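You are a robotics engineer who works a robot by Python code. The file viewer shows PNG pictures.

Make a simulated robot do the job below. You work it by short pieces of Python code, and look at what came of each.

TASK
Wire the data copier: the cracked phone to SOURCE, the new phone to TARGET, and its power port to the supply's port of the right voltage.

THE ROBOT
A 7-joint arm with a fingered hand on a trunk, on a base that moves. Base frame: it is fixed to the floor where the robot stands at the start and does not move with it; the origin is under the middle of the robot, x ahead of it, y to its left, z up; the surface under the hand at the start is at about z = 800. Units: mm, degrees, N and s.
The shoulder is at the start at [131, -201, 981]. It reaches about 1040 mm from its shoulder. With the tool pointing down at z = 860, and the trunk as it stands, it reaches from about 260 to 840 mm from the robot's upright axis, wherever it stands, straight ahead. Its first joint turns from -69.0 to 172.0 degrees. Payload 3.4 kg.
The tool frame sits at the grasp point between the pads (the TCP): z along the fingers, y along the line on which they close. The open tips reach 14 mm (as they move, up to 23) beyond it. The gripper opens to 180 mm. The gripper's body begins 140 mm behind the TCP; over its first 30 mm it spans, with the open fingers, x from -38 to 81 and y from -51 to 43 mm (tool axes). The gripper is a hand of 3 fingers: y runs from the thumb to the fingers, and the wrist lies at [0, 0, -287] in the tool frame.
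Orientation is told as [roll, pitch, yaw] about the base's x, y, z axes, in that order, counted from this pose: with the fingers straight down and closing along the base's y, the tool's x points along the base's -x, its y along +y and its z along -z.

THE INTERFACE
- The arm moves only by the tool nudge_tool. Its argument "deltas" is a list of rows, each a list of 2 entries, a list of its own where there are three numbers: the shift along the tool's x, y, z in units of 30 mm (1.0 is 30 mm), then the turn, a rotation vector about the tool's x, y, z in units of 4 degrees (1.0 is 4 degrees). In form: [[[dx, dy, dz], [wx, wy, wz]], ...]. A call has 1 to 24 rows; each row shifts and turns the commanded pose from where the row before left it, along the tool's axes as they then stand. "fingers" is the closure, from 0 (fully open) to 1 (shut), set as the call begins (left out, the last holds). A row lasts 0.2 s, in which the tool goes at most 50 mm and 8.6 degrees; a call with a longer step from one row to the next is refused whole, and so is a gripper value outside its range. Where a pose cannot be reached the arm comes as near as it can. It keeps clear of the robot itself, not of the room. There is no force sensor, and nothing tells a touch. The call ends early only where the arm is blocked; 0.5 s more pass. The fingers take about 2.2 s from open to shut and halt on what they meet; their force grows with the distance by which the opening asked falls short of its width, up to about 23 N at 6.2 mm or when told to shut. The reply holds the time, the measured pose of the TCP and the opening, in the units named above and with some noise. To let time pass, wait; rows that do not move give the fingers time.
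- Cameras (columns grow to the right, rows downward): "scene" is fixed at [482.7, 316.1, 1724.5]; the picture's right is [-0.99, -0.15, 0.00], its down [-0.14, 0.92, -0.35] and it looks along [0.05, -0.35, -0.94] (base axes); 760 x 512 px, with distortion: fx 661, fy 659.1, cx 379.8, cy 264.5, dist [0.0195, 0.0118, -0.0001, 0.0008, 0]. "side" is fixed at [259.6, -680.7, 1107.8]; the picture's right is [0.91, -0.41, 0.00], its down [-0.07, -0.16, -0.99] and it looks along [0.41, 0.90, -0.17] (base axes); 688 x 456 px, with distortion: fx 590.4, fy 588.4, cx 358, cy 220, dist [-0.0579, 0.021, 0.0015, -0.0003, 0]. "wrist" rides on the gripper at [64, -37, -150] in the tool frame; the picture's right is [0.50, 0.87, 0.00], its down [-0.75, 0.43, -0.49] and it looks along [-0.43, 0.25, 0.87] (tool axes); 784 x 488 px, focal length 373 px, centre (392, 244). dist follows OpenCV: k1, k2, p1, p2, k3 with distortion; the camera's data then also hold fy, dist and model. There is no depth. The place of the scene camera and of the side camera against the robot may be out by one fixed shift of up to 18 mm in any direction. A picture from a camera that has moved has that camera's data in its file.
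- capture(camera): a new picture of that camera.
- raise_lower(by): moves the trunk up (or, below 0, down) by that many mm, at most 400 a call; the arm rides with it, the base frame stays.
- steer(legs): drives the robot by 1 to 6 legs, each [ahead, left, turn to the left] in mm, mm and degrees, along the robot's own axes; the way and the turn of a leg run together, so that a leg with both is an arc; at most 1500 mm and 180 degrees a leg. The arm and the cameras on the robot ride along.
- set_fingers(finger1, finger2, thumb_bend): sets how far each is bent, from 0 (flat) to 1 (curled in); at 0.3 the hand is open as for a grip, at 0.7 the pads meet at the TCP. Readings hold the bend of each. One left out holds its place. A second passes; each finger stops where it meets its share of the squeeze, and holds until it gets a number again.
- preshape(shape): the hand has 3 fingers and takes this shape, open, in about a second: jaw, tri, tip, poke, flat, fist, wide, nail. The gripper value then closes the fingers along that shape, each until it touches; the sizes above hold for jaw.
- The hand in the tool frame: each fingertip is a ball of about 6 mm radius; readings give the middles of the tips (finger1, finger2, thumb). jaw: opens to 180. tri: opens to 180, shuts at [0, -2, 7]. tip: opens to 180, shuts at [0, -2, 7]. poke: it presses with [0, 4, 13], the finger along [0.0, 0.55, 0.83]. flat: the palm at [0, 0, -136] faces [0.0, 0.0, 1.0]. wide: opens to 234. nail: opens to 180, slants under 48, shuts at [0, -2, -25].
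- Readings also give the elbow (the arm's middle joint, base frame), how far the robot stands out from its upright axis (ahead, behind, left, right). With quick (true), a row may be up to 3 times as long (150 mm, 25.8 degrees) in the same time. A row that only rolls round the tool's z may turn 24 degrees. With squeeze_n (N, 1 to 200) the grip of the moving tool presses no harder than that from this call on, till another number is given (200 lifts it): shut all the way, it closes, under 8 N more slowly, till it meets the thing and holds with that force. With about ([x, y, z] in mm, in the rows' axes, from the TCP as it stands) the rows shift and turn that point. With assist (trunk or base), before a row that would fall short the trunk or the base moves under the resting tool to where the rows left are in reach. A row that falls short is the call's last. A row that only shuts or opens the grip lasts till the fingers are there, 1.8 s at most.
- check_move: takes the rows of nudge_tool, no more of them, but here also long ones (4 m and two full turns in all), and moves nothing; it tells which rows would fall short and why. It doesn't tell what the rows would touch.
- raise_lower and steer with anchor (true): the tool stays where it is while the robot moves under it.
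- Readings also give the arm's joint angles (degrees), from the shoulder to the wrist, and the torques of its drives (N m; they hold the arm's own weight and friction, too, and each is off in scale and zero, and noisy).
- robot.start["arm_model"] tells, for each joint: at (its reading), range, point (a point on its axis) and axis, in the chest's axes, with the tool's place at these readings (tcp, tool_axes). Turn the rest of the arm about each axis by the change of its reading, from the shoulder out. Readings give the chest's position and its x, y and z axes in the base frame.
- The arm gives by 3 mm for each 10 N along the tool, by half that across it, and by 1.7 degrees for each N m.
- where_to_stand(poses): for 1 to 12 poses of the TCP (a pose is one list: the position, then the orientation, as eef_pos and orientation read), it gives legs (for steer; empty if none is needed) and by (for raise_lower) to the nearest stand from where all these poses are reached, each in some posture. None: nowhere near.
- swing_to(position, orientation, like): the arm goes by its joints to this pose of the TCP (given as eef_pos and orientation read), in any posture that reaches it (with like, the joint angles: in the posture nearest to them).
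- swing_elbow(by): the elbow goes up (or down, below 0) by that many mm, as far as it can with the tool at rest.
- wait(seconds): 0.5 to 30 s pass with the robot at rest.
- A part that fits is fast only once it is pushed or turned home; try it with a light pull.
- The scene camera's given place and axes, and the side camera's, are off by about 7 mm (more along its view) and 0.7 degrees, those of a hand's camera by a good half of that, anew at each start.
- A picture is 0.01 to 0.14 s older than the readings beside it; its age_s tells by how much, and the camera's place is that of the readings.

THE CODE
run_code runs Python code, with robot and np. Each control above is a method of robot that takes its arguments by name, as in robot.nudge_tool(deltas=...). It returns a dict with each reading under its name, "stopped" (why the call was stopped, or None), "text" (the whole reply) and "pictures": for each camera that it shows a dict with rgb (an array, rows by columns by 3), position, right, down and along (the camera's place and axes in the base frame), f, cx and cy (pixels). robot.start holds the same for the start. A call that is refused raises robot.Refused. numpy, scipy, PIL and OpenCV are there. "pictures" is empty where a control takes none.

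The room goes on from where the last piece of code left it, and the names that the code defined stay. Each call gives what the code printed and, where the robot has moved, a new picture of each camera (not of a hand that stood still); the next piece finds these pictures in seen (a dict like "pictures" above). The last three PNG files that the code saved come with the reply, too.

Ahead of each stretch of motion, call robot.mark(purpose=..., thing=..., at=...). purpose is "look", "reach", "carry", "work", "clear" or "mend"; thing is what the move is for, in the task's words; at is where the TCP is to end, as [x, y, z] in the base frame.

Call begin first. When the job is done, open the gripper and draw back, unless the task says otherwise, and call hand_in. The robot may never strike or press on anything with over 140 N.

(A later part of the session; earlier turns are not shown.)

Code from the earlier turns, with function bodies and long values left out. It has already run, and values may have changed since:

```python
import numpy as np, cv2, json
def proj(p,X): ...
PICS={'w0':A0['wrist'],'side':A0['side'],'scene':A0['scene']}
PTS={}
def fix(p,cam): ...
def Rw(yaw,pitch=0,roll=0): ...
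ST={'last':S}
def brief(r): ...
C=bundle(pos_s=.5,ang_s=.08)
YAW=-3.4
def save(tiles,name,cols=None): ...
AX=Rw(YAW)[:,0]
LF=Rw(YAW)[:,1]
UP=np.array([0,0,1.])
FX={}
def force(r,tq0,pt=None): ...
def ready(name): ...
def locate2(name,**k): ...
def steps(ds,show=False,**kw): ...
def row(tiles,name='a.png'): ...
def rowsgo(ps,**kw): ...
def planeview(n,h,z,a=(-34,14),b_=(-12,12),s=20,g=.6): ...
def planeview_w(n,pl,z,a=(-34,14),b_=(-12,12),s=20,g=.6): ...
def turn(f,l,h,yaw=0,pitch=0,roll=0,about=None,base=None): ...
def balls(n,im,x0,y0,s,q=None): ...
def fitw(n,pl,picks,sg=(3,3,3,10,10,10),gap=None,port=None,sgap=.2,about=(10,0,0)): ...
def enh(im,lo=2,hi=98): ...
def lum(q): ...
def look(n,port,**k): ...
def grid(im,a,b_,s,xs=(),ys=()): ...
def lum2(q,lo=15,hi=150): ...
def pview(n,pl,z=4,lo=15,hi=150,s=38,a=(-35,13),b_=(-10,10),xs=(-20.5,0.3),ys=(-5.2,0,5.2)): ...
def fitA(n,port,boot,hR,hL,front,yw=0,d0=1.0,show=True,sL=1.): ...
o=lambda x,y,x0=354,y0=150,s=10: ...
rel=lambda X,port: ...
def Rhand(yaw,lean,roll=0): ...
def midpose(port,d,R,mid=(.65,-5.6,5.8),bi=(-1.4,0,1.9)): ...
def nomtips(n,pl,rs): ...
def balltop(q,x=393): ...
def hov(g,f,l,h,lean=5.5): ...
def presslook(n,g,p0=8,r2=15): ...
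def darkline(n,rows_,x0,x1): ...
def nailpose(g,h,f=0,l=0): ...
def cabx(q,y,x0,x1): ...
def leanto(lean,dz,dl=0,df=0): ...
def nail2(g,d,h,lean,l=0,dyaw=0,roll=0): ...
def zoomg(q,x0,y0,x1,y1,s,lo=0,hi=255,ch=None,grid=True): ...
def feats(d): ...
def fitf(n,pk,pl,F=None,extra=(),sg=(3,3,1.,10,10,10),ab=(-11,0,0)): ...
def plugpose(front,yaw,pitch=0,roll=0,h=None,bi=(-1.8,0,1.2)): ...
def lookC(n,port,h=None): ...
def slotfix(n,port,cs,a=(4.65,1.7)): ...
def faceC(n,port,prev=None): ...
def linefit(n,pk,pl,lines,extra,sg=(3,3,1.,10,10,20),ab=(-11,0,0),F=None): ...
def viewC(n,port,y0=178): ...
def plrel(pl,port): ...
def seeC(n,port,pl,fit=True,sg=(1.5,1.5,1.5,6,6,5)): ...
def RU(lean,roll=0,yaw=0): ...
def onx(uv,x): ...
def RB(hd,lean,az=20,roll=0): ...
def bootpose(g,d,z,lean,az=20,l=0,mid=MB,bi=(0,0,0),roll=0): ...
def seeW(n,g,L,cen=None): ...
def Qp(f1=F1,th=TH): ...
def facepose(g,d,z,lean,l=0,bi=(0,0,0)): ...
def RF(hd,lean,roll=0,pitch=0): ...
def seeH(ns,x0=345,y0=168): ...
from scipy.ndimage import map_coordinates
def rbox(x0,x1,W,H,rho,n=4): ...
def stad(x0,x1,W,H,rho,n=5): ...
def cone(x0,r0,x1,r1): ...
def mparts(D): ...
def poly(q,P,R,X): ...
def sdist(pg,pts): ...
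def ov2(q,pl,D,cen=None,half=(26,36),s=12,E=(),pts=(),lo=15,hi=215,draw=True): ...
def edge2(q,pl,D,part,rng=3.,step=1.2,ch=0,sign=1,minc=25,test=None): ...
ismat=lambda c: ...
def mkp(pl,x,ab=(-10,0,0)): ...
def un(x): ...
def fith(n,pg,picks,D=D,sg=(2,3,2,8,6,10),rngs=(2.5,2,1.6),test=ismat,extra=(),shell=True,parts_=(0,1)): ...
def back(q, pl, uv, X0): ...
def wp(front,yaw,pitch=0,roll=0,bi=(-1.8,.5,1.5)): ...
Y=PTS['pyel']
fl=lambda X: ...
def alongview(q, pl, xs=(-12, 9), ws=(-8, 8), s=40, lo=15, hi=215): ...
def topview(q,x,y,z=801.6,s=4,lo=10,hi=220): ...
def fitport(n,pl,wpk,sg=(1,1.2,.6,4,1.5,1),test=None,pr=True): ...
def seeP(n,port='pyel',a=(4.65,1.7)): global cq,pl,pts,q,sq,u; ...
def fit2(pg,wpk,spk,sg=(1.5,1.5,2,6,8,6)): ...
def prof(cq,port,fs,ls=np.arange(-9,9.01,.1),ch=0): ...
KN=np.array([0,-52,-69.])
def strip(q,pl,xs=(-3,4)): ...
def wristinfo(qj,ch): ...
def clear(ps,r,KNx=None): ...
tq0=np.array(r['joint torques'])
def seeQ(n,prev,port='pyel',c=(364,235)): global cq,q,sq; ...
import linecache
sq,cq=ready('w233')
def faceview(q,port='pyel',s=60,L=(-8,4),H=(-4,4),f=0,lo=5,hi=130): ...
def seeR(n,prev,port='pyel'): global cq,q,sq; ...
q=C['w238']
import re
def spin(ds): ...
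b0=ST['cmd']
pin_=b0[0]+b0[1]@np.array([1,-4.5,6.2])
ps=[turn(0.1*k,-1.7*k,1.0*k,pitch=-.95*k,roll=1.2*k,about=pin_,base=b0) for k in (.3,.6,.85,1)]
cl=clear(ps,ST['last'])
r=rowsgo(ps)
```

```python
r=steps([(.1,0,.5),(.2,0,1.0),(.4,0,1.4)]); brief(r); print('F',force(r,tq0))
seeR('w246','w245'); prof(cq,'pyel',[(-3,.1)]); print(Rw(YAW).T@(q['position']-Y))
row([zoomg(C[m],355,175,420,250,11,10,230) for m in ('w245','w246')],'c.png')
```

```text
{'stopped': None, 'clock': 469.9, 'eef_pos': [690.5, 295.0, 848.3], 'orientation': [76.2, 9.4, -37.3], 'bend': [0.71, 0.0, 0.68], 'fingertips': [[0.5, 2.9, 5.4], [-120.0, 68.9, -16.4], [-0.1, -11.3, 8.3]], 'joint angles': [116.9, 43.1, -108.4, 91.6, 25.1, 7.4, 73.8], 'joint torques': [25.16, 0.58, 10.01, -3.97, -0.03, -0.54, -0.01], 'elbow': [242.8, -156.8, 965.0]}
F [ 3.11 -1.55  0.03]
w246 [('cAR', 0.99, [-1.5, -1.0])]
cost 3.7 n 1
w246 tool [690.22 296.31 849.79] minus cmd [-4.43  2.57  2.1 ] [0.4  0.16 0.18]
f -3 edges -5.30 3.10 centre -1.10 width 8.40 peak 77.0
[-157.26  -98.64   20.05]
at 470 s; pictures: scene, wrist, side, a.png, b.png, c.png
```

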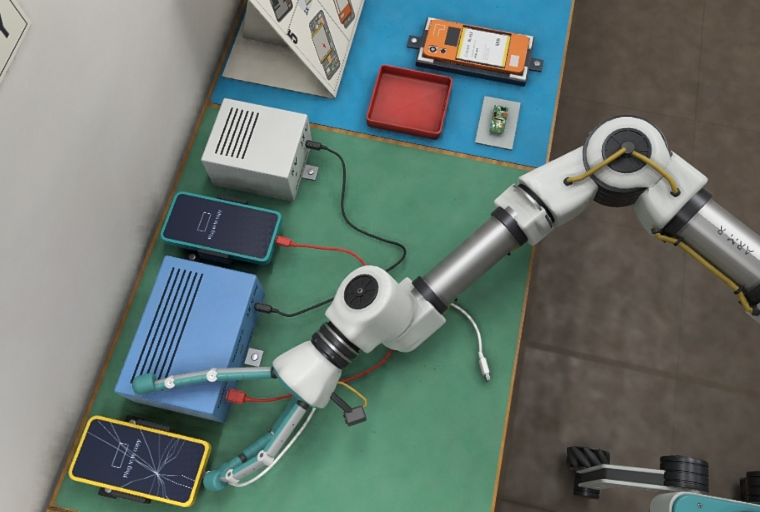

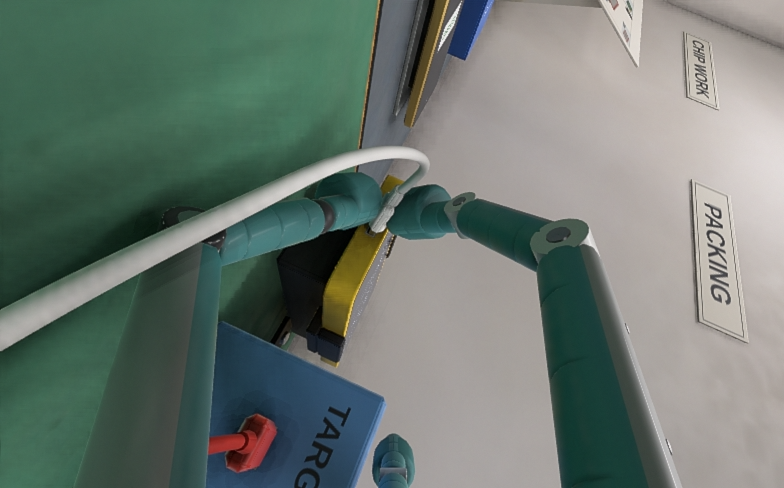

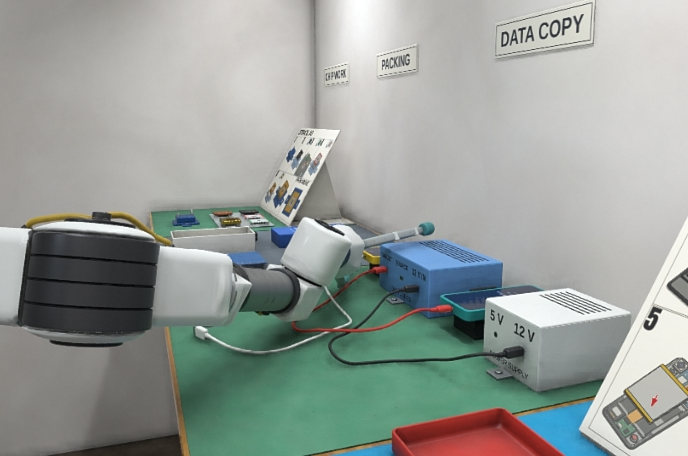

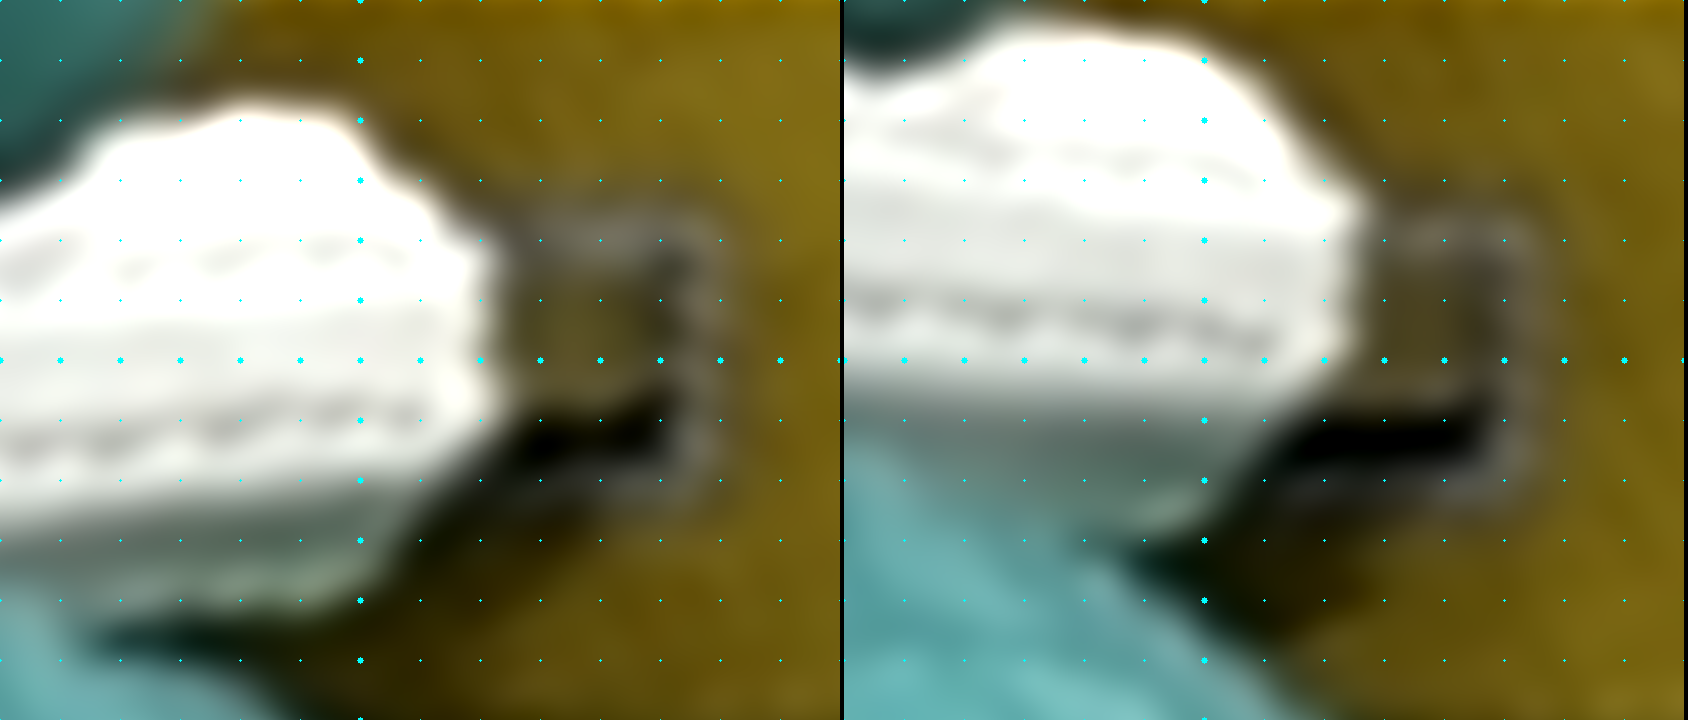

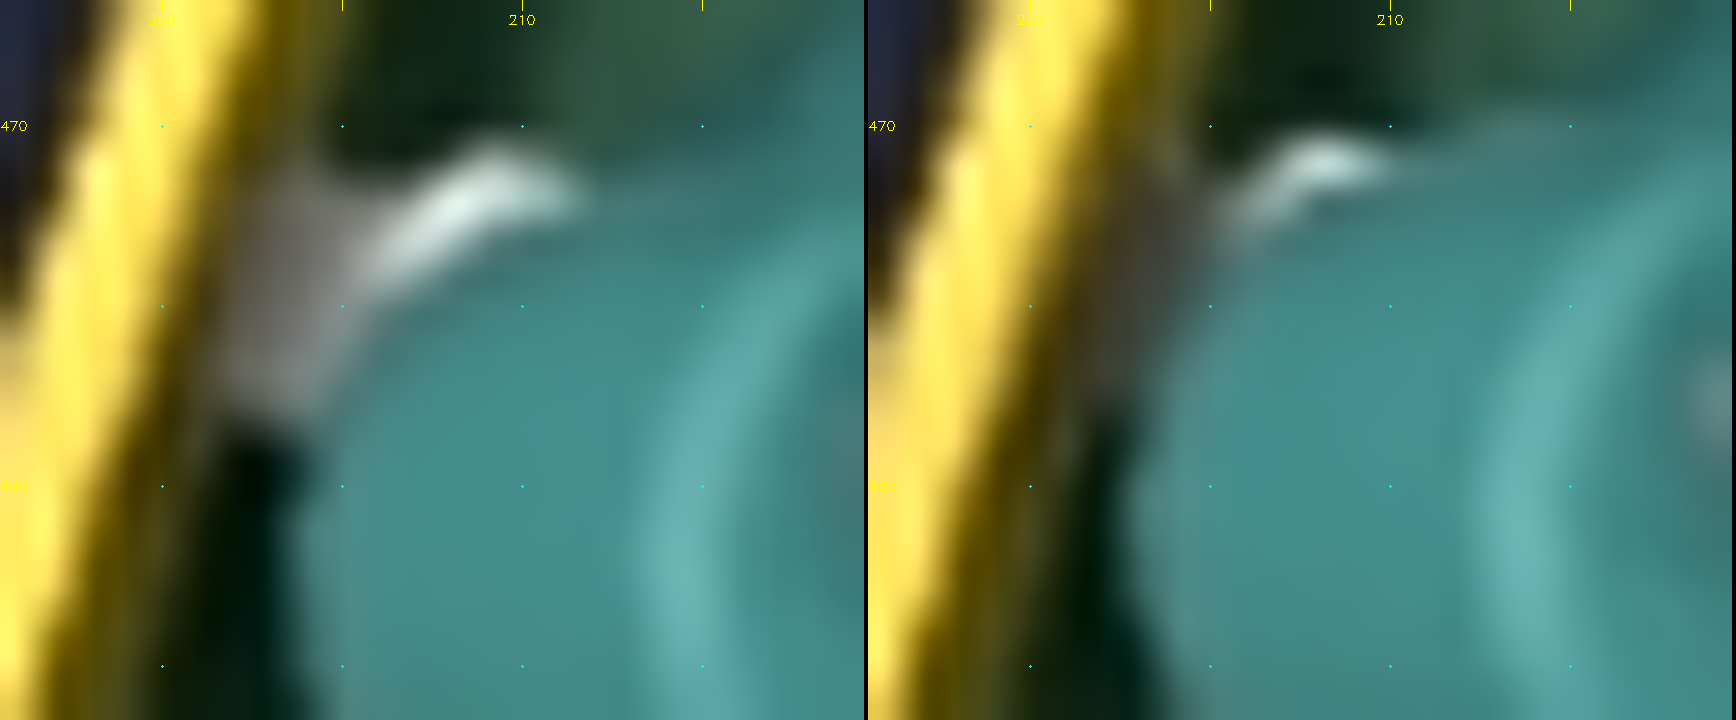

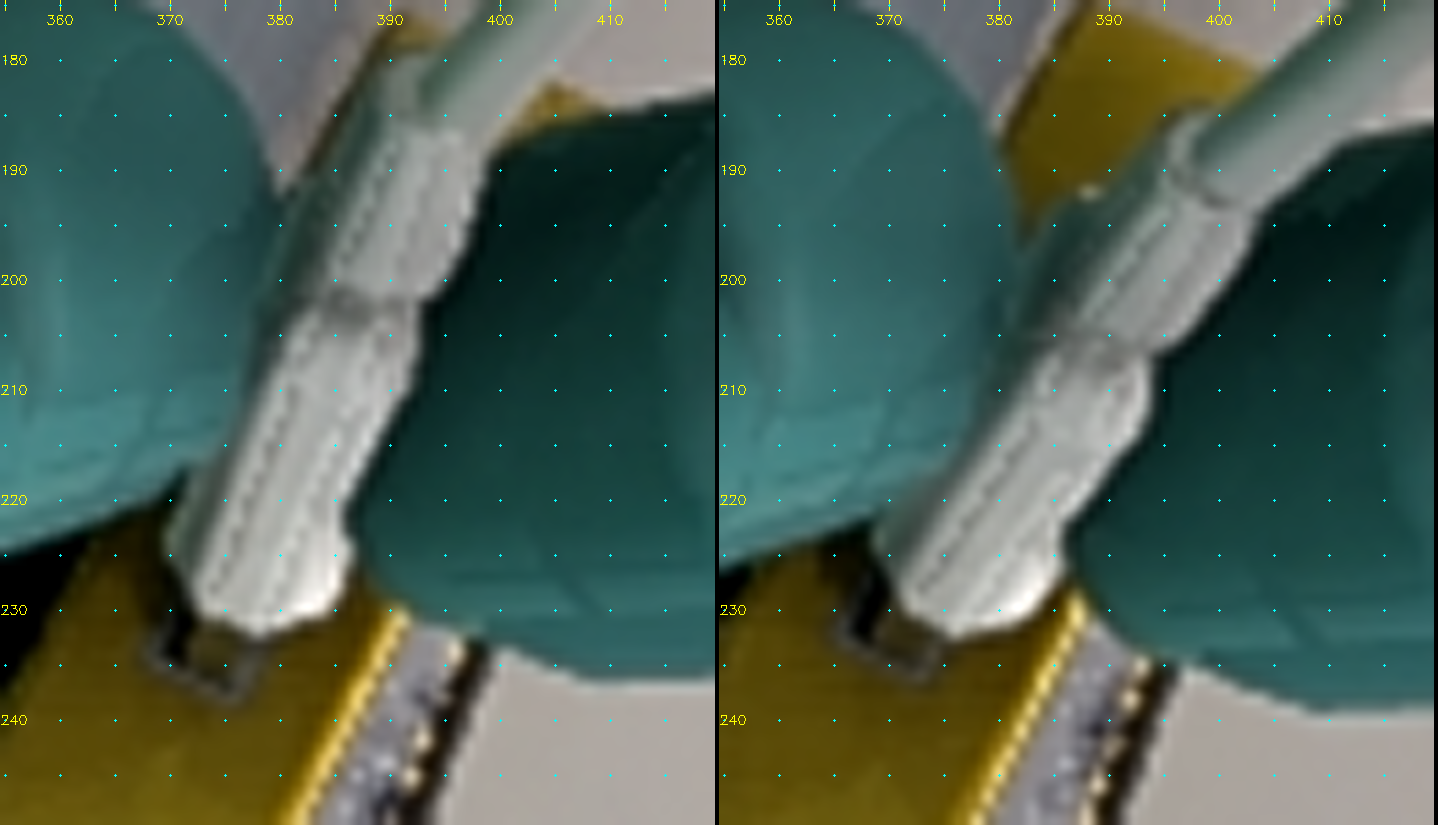

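```python
names=[]
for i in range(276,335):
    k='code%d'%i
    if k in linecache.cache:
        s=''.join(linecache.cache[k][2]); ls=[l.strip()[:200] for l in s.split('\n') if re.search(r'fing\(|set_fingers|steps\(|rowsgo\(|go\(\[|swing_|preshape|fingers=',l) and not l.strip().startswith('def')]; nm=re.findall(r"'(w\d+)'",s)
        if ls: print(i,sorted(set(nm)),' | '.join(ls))
print([k for k in FX if k[1]=='scene'][60:130]); print(PICS['w150'].keys())
```

```text
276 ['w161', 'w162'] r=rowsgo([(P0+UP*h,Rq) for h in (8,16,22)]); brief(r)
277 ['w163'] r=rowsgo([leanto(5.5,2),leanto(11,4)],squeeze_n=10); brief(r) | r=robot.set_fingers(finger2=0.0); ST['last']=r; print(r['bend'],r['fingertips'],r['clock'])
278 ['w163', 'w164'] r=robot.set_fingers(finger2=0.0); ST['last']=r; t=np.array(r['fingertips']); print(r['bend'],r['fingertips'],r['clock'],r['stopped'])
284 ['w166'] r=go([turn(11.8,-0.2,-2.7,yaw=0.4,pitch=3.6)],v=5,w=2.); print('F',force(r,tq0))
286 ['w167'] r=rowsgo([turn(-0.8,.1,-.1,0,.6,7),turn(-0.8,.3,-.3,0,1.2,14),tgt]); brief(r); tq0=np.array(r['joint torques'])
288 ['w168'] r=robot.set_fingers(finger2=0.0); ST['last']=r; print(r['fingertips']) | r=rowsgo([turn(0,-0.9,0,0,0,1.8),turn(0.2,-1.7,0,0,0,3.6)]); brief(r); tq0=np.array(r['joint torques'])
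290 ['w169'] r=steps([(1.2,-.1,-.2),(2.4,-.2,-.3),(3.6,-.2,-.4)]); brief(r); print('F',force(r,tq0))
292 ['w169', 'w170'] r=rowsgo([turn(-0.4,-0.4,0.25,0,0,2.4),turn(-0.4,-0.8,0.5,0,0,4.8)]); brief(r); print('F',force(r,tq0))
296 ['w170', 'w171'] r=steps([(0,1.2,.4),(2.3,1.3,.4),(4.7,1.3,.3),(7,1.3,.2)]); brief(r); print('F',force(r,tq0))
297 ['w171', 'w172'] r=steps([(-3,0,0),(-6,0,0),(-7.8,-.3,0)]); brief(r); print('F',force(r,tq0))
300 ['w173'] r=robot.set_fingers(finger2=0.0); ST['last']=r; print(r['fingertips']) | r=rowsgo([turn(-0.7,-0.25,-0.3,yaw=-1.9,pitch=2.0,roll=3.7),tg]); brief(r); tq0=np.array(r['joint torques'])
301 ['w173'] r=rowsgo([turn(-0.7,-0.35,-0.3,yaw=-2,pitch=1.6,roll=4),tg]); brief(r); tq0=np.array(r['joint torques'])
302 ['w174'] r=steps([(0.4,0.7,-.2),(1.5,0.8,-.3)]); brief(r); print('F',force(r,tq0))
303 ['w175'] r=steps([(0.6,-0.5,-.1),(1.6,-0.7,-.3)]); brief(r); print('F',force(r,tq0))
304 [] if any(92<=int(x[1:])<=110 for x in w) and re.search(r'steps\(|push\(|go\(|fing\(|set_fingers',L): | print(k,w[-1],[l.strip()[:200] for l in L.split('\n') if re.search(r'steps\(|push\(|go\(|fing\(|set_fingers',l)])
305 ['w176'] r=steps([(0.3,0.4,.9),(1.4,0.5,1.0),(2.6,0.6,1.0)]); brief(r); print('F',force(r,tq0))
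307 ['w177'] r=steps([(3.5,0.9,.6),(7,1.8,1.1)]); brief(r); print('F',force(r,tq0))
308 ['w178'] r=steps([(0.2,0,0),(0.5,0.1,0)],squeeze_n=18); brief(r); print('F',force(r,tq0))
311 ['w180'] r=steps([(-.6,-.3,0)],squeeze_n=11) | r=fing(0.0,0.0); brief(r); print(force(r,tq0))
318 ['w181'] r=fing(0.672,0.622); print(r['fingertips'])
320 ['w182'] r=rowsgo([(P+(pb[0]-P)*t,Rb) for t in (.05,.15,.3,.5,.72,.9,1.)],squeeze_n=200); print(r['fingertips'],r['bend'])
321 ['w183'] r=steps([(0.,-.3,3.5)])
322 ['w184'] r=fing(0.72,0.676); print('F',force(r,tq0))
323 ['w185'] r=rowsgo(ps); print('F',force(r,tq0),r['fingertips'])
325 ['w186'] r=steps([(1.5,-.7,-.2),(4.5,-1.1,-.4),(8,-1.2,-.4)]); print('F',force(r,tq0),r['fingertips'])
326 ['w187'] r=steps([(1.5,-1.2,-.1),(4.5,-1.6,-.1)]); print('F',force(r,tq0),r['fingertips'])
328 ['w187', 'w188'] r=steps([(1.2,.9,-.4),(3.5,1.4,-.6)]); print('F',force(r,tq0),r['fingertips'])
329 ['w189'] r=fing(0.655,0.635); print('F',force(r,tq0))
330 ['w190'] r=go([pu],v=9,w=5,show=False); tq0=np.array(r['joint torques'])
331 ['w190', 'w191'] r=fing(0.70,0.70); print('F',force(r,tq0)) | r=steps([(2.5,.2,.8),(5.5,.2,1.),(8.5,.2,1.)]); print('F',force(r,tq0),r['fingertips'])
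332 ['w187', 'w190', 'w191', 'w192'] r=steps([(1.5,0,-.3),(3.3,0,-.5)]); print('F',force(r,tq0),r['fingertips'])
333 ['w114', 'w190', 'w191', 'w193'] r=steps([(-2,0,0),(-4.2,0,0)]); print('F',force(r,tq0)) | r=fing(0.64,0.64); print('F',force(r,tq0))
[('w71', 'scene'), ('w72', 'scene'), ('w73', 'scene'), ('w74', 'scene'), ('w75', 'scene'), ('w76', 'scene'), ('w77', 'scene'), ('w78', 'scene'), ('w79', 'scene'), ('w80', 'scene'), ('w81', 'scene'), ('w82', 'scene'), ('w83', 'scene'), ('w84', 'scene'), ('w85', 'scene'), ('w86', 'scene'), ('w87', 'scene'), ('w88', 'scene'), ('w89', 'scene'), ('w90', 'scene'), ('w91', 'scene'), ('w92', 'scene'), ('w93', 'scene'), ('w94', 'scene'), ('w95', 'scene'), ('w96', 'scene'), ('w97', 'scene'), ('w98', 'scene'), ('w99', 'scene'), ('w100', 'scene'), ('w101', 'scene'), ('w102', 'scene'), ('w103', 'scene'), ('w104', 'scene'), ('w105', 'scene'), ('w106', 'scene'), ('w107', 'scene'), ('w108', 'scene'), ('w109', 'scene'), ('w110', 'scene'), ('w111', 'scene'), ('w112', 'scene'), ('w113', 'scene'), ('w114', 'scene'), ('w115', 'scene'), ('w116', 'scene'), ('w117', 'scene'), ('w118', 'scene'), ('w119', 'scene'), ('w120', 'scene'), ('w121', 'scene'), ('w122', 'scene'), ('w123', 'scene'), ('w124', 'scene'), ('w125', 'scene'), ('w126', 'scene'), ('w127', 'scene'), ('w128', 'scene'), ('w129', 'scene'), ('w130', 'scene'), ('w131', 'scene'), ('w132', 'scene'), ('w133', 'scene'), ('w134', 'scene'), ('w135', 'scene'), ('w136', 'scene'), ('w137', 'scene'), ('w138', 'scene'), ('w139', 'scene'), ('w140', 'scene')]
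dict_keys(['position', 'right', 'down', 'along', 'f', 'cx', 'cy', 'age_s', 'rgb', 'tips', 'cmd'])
at 470 s; pictures: none, as the robot has not moved
```

```python
def topview(cq,port,s=14,F=(-22,5),L=(-9,9),h=2.5,lo=10,hi=230,label=''):
    fs=np.arange(F[1],F[0],-1/s); ls=np.arange(L[1],L[0],-1/s)
    P=PTS[port]+UP*h+ls[None,:,None]*LF+fs[:,None,None]*AX
    uv=proj(cq,P.reshape(-1,3)); im=np.stack([map_coordinates(cq['rgb'][...,c].astype(float),[uv[:,1],uv[:,0]],order=3) for c in range(3)],1).reshape(len(fs),len(ls),3)
    im=np.clip((im-lo)/(hi-lo)*255,0,255).astype(np.uint8).copy()
    for f in range(int(F[0]),int(F[1])+1):
        cv2.line(im,(0,int((F[1]-f)*s)),(12 if f%5==0 else 5,int((F[1]-f)*s)),(255,255,0),1)
        if f%5==0:
            cv2.putText(im,str(f),(14,int((F[1]-f)*s)+4),0,.4,(255,255,0),1)
            for l in (-4,0,4): cv2.circle(im,(int((L[1]-l)*s),int((F[1]-f)*s)),1,(0,255,255),-1)
    cv2.putText(im,label,(60,16),0,.55,(255,0,255),2); return im
ns=[n for n in ['w169','w170','w171','w174','w175','w176','w177','w178','w180','w181','w184','w185','w186','w187','w188','w193'] if (n,'scene') in FX]
save([topview(fix(FX[n,'scene'],'scene'),'pteal',s=13,label=n) for n in ns],'a.png',8)
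ns=['w226','w229','w233','w234','w235','w237','w238','w239','w240','w241','w242','w243','w244','w245','w246']
save([topview(fix(FX[n,'scene'],'scene'),'pyel',s=13,label=n) for n in ns],'b.png',8)
```

```text
at 470 s; pictures: a.png, b.png
```

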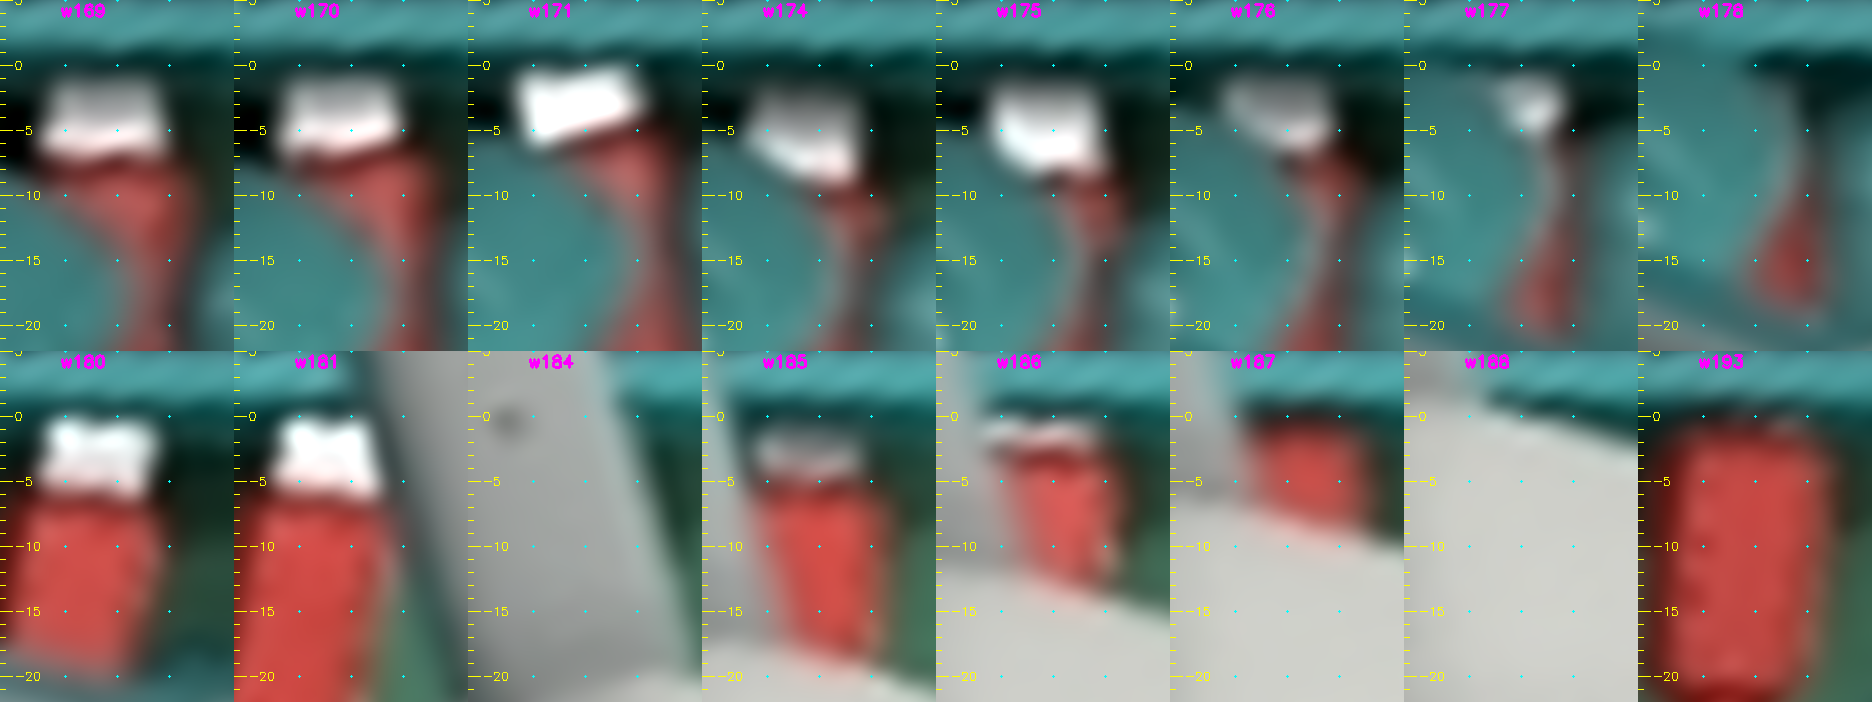

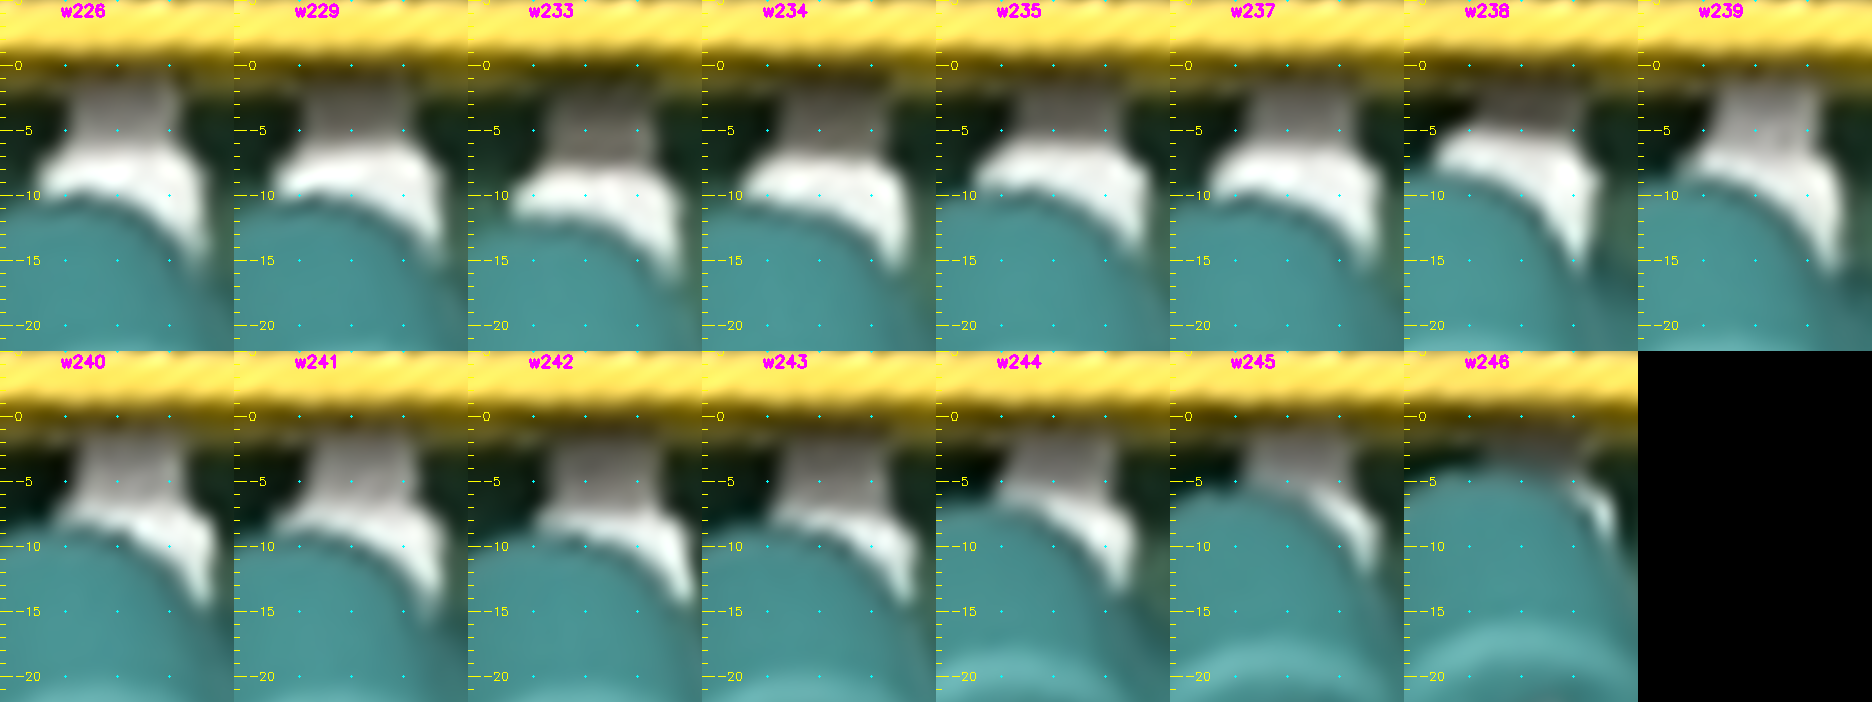

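```python
r=steps([(.8,-.2,-1.1),(2.6,-.5,-1.5),(4.5,-.7,-1.6)]); brief(r); print('F',force(r,tq0))
def seeT(n,prevs,port='pyel'):
    global q,sq,cq
    locate2(n); q=C[n]; sq,cq=ready(n)
    row([faceview(C[m],s=50,L=(-8,8),H=(-6,6),hi=190) for m in (prevs[-1],n)])
    row([topview(ready(m)[1],port,s=20,F=(-26,5),L=(-10,10),label=m) for m in list(prevs)+[n]],'b.png')
    row([zoomg(C[m],355,170,420,250,10,10,230) for m in (prevs[-1],n)],'c.png')
seeT('w247',['w245','w246']); print(Rw(YAW).T@(q['position']-Y))
```

```text
{'stopped': None, 'clock': 471.1, 'eef_pos': [695.7, 294.4, 848.4], 'orientation': [76.2, 9.4, -37.2], 'bend': [0.72, 0.0, 0.68], 'fingertips': [[-2.0, 3.1, 4.5], [-120.0, 68.9, -16.4], [-0.1, -10.8, 7.0]], 'joint angles': [117.2, 42.6, -109.0, 90.4, 25.3, 8.3, 73.9], 'joint torques': [23.72, 0.79, 9.41, -5.32, 0.09, -1.16, -0.09], 'elbow': [245.1, -155.0, 964.5]}
F [ 5.69 -1.15 -1.33]
w247 [('cAR', 0.99, [-1.1, -0.7])]
cost 2.2 n 1
w247 tool [694.94 295.21 849.32] minus cmd [-4.17  2.43  3.24] [0.38 0.13 0.27]
[-152.33  -99.69   19.52]
at 471 s; pictures: scene, wrist, side, a.png, b.png, c.png
```

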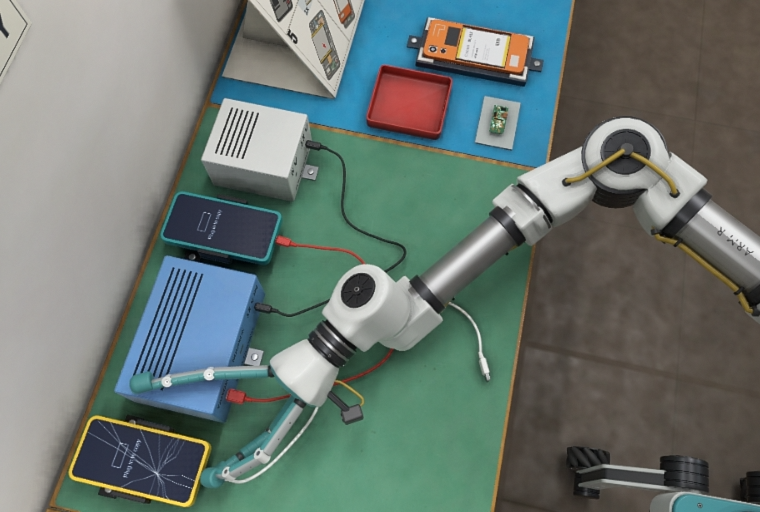

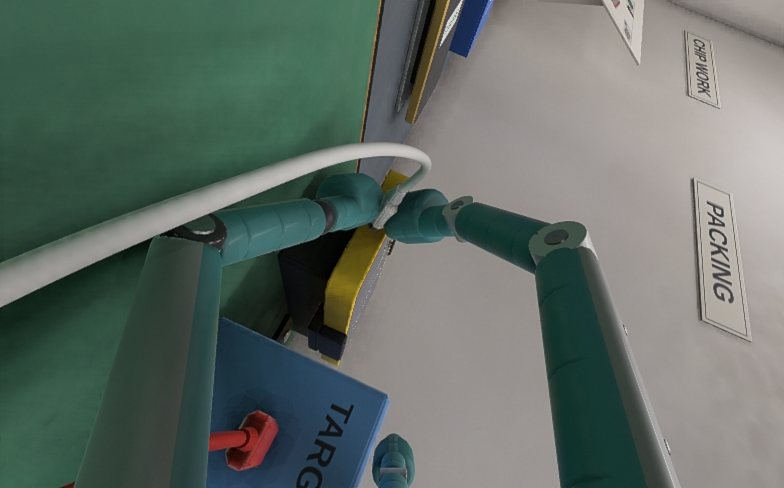

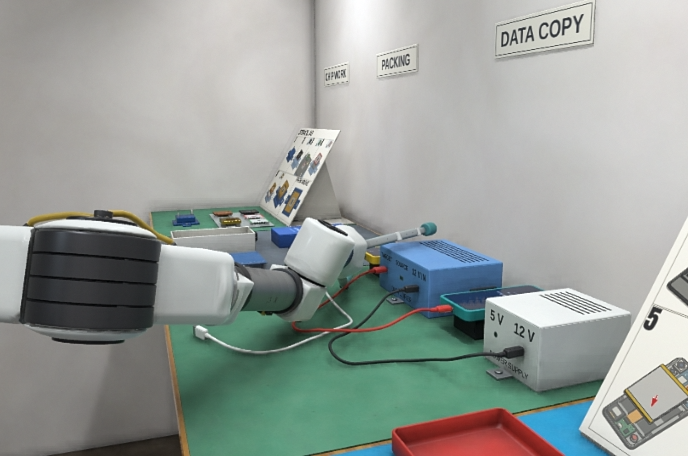

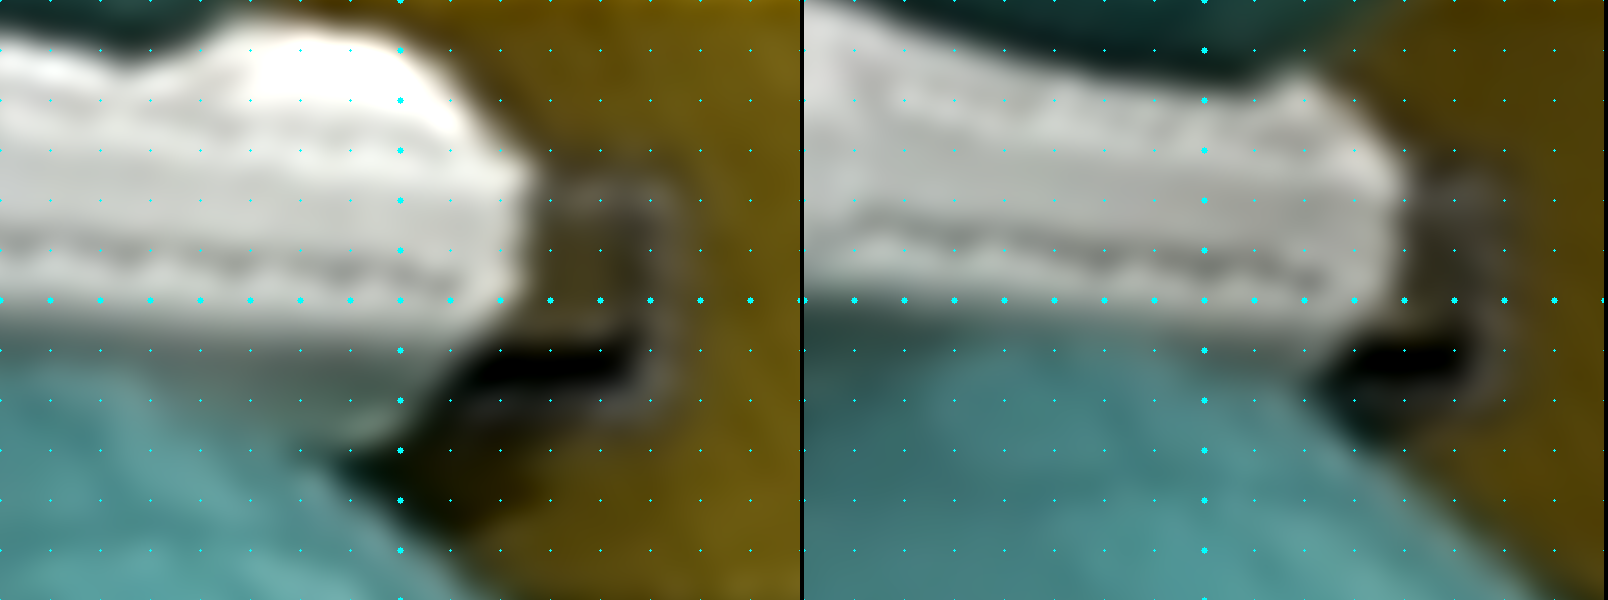

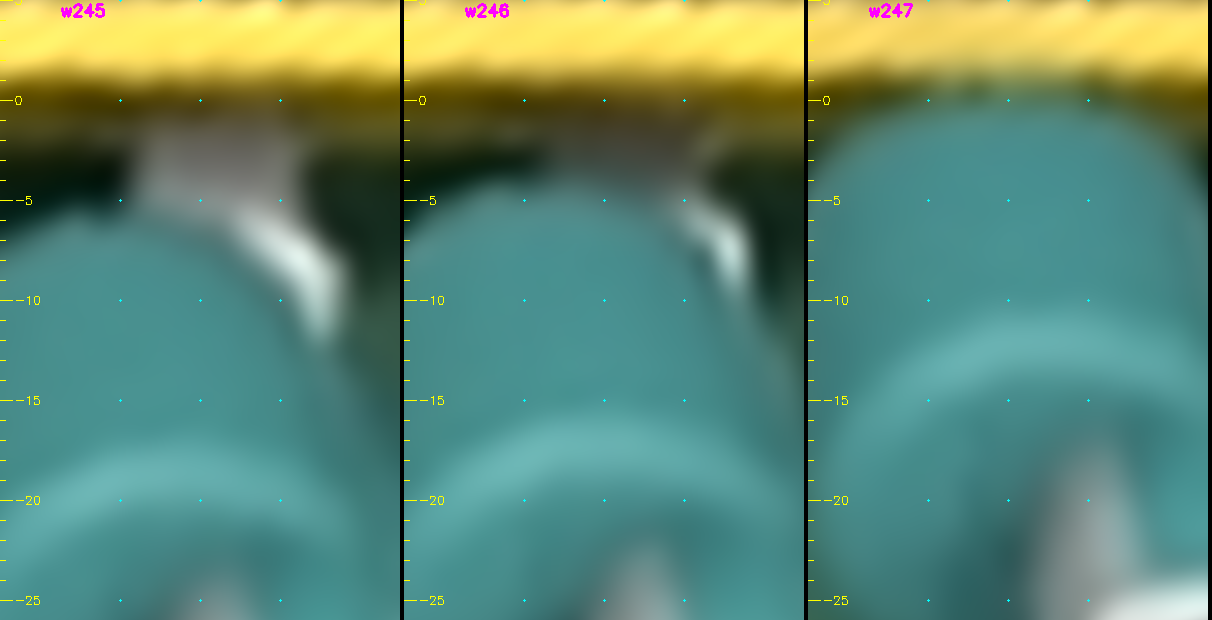

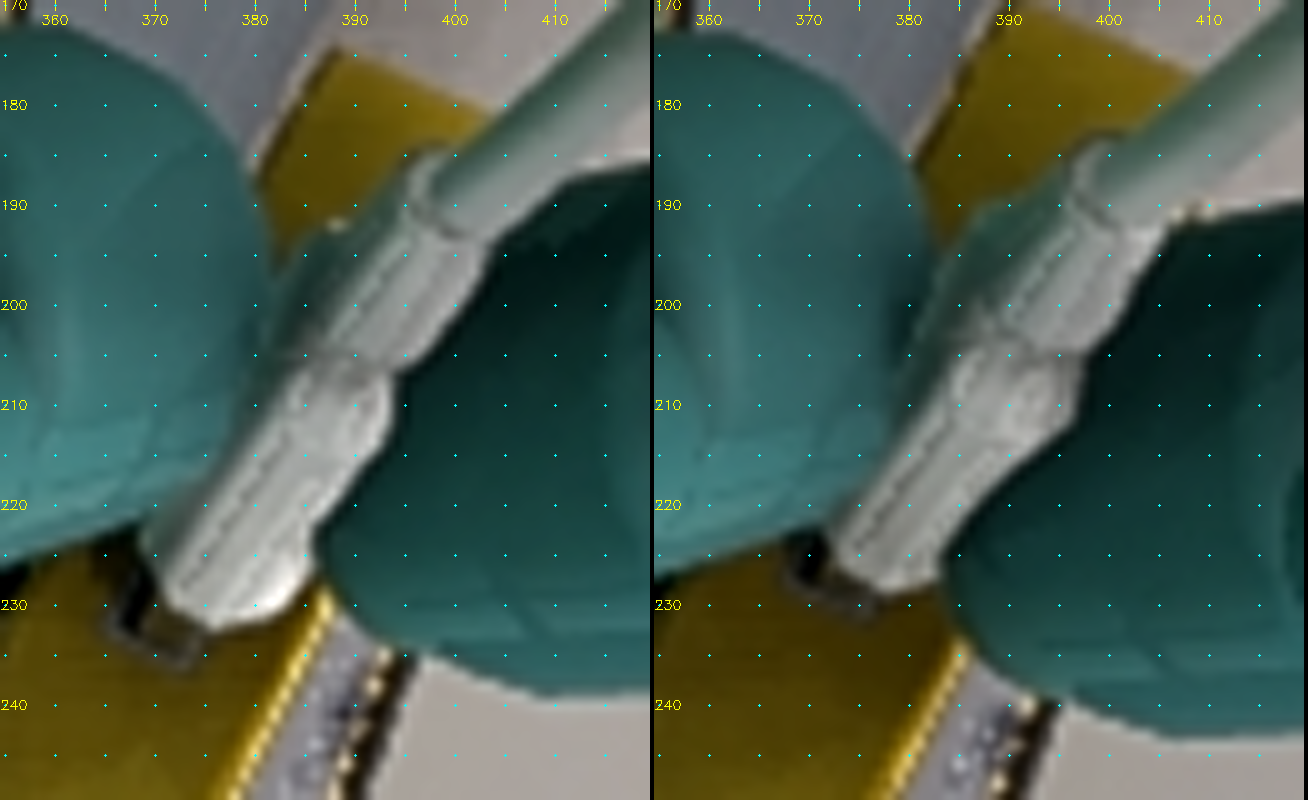

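```python
r=steps([(.1,.2,-.6),(.3,.3,-1.2),(.6,.3,-1.6)]); brief(r); print('F',force(r,tq0))
seeT('w248',['w246','w247']); print(Rw(YAW).T@(q['position']-Y))
```

```text
{'stopped': None, 'clock': 471.9, 'eef_pos': [696.2, 294.5, 848.5], 'orientation': [76.2, 9.3, -37.1], 'bend': [0.72, 0.0, 0.68], 'fingertips': [[-2.0, 3.1, 4.5], [-120.0, 68.9, -16.4], [-0.1, -10.8, 7.0]], 'joint angles': [117.0, 42.4, -109.0, 90.1, 25.3, 8.5, 73.8], 'joint torques': [22.97, 0.56, 9.44, -5.41, 0.1, -1.44, -0.11], 'elbow': [243.6, -154.2, 966.1]}
F [ 7.36  0.1  -2.11]
w248 [('cAR', 1.0, [-1.0, -0.6])]
cost 1.8 n 1
w248 tool [695.63 295.41 848.8 ] minus cmd [-4.09  2.36  4.31] [0.36 0.05 0.3 ]
[-151.62  -99.53   18.85]
at 472 s; pictures: scene, wrist, side, a.png, b.png, c.png
```

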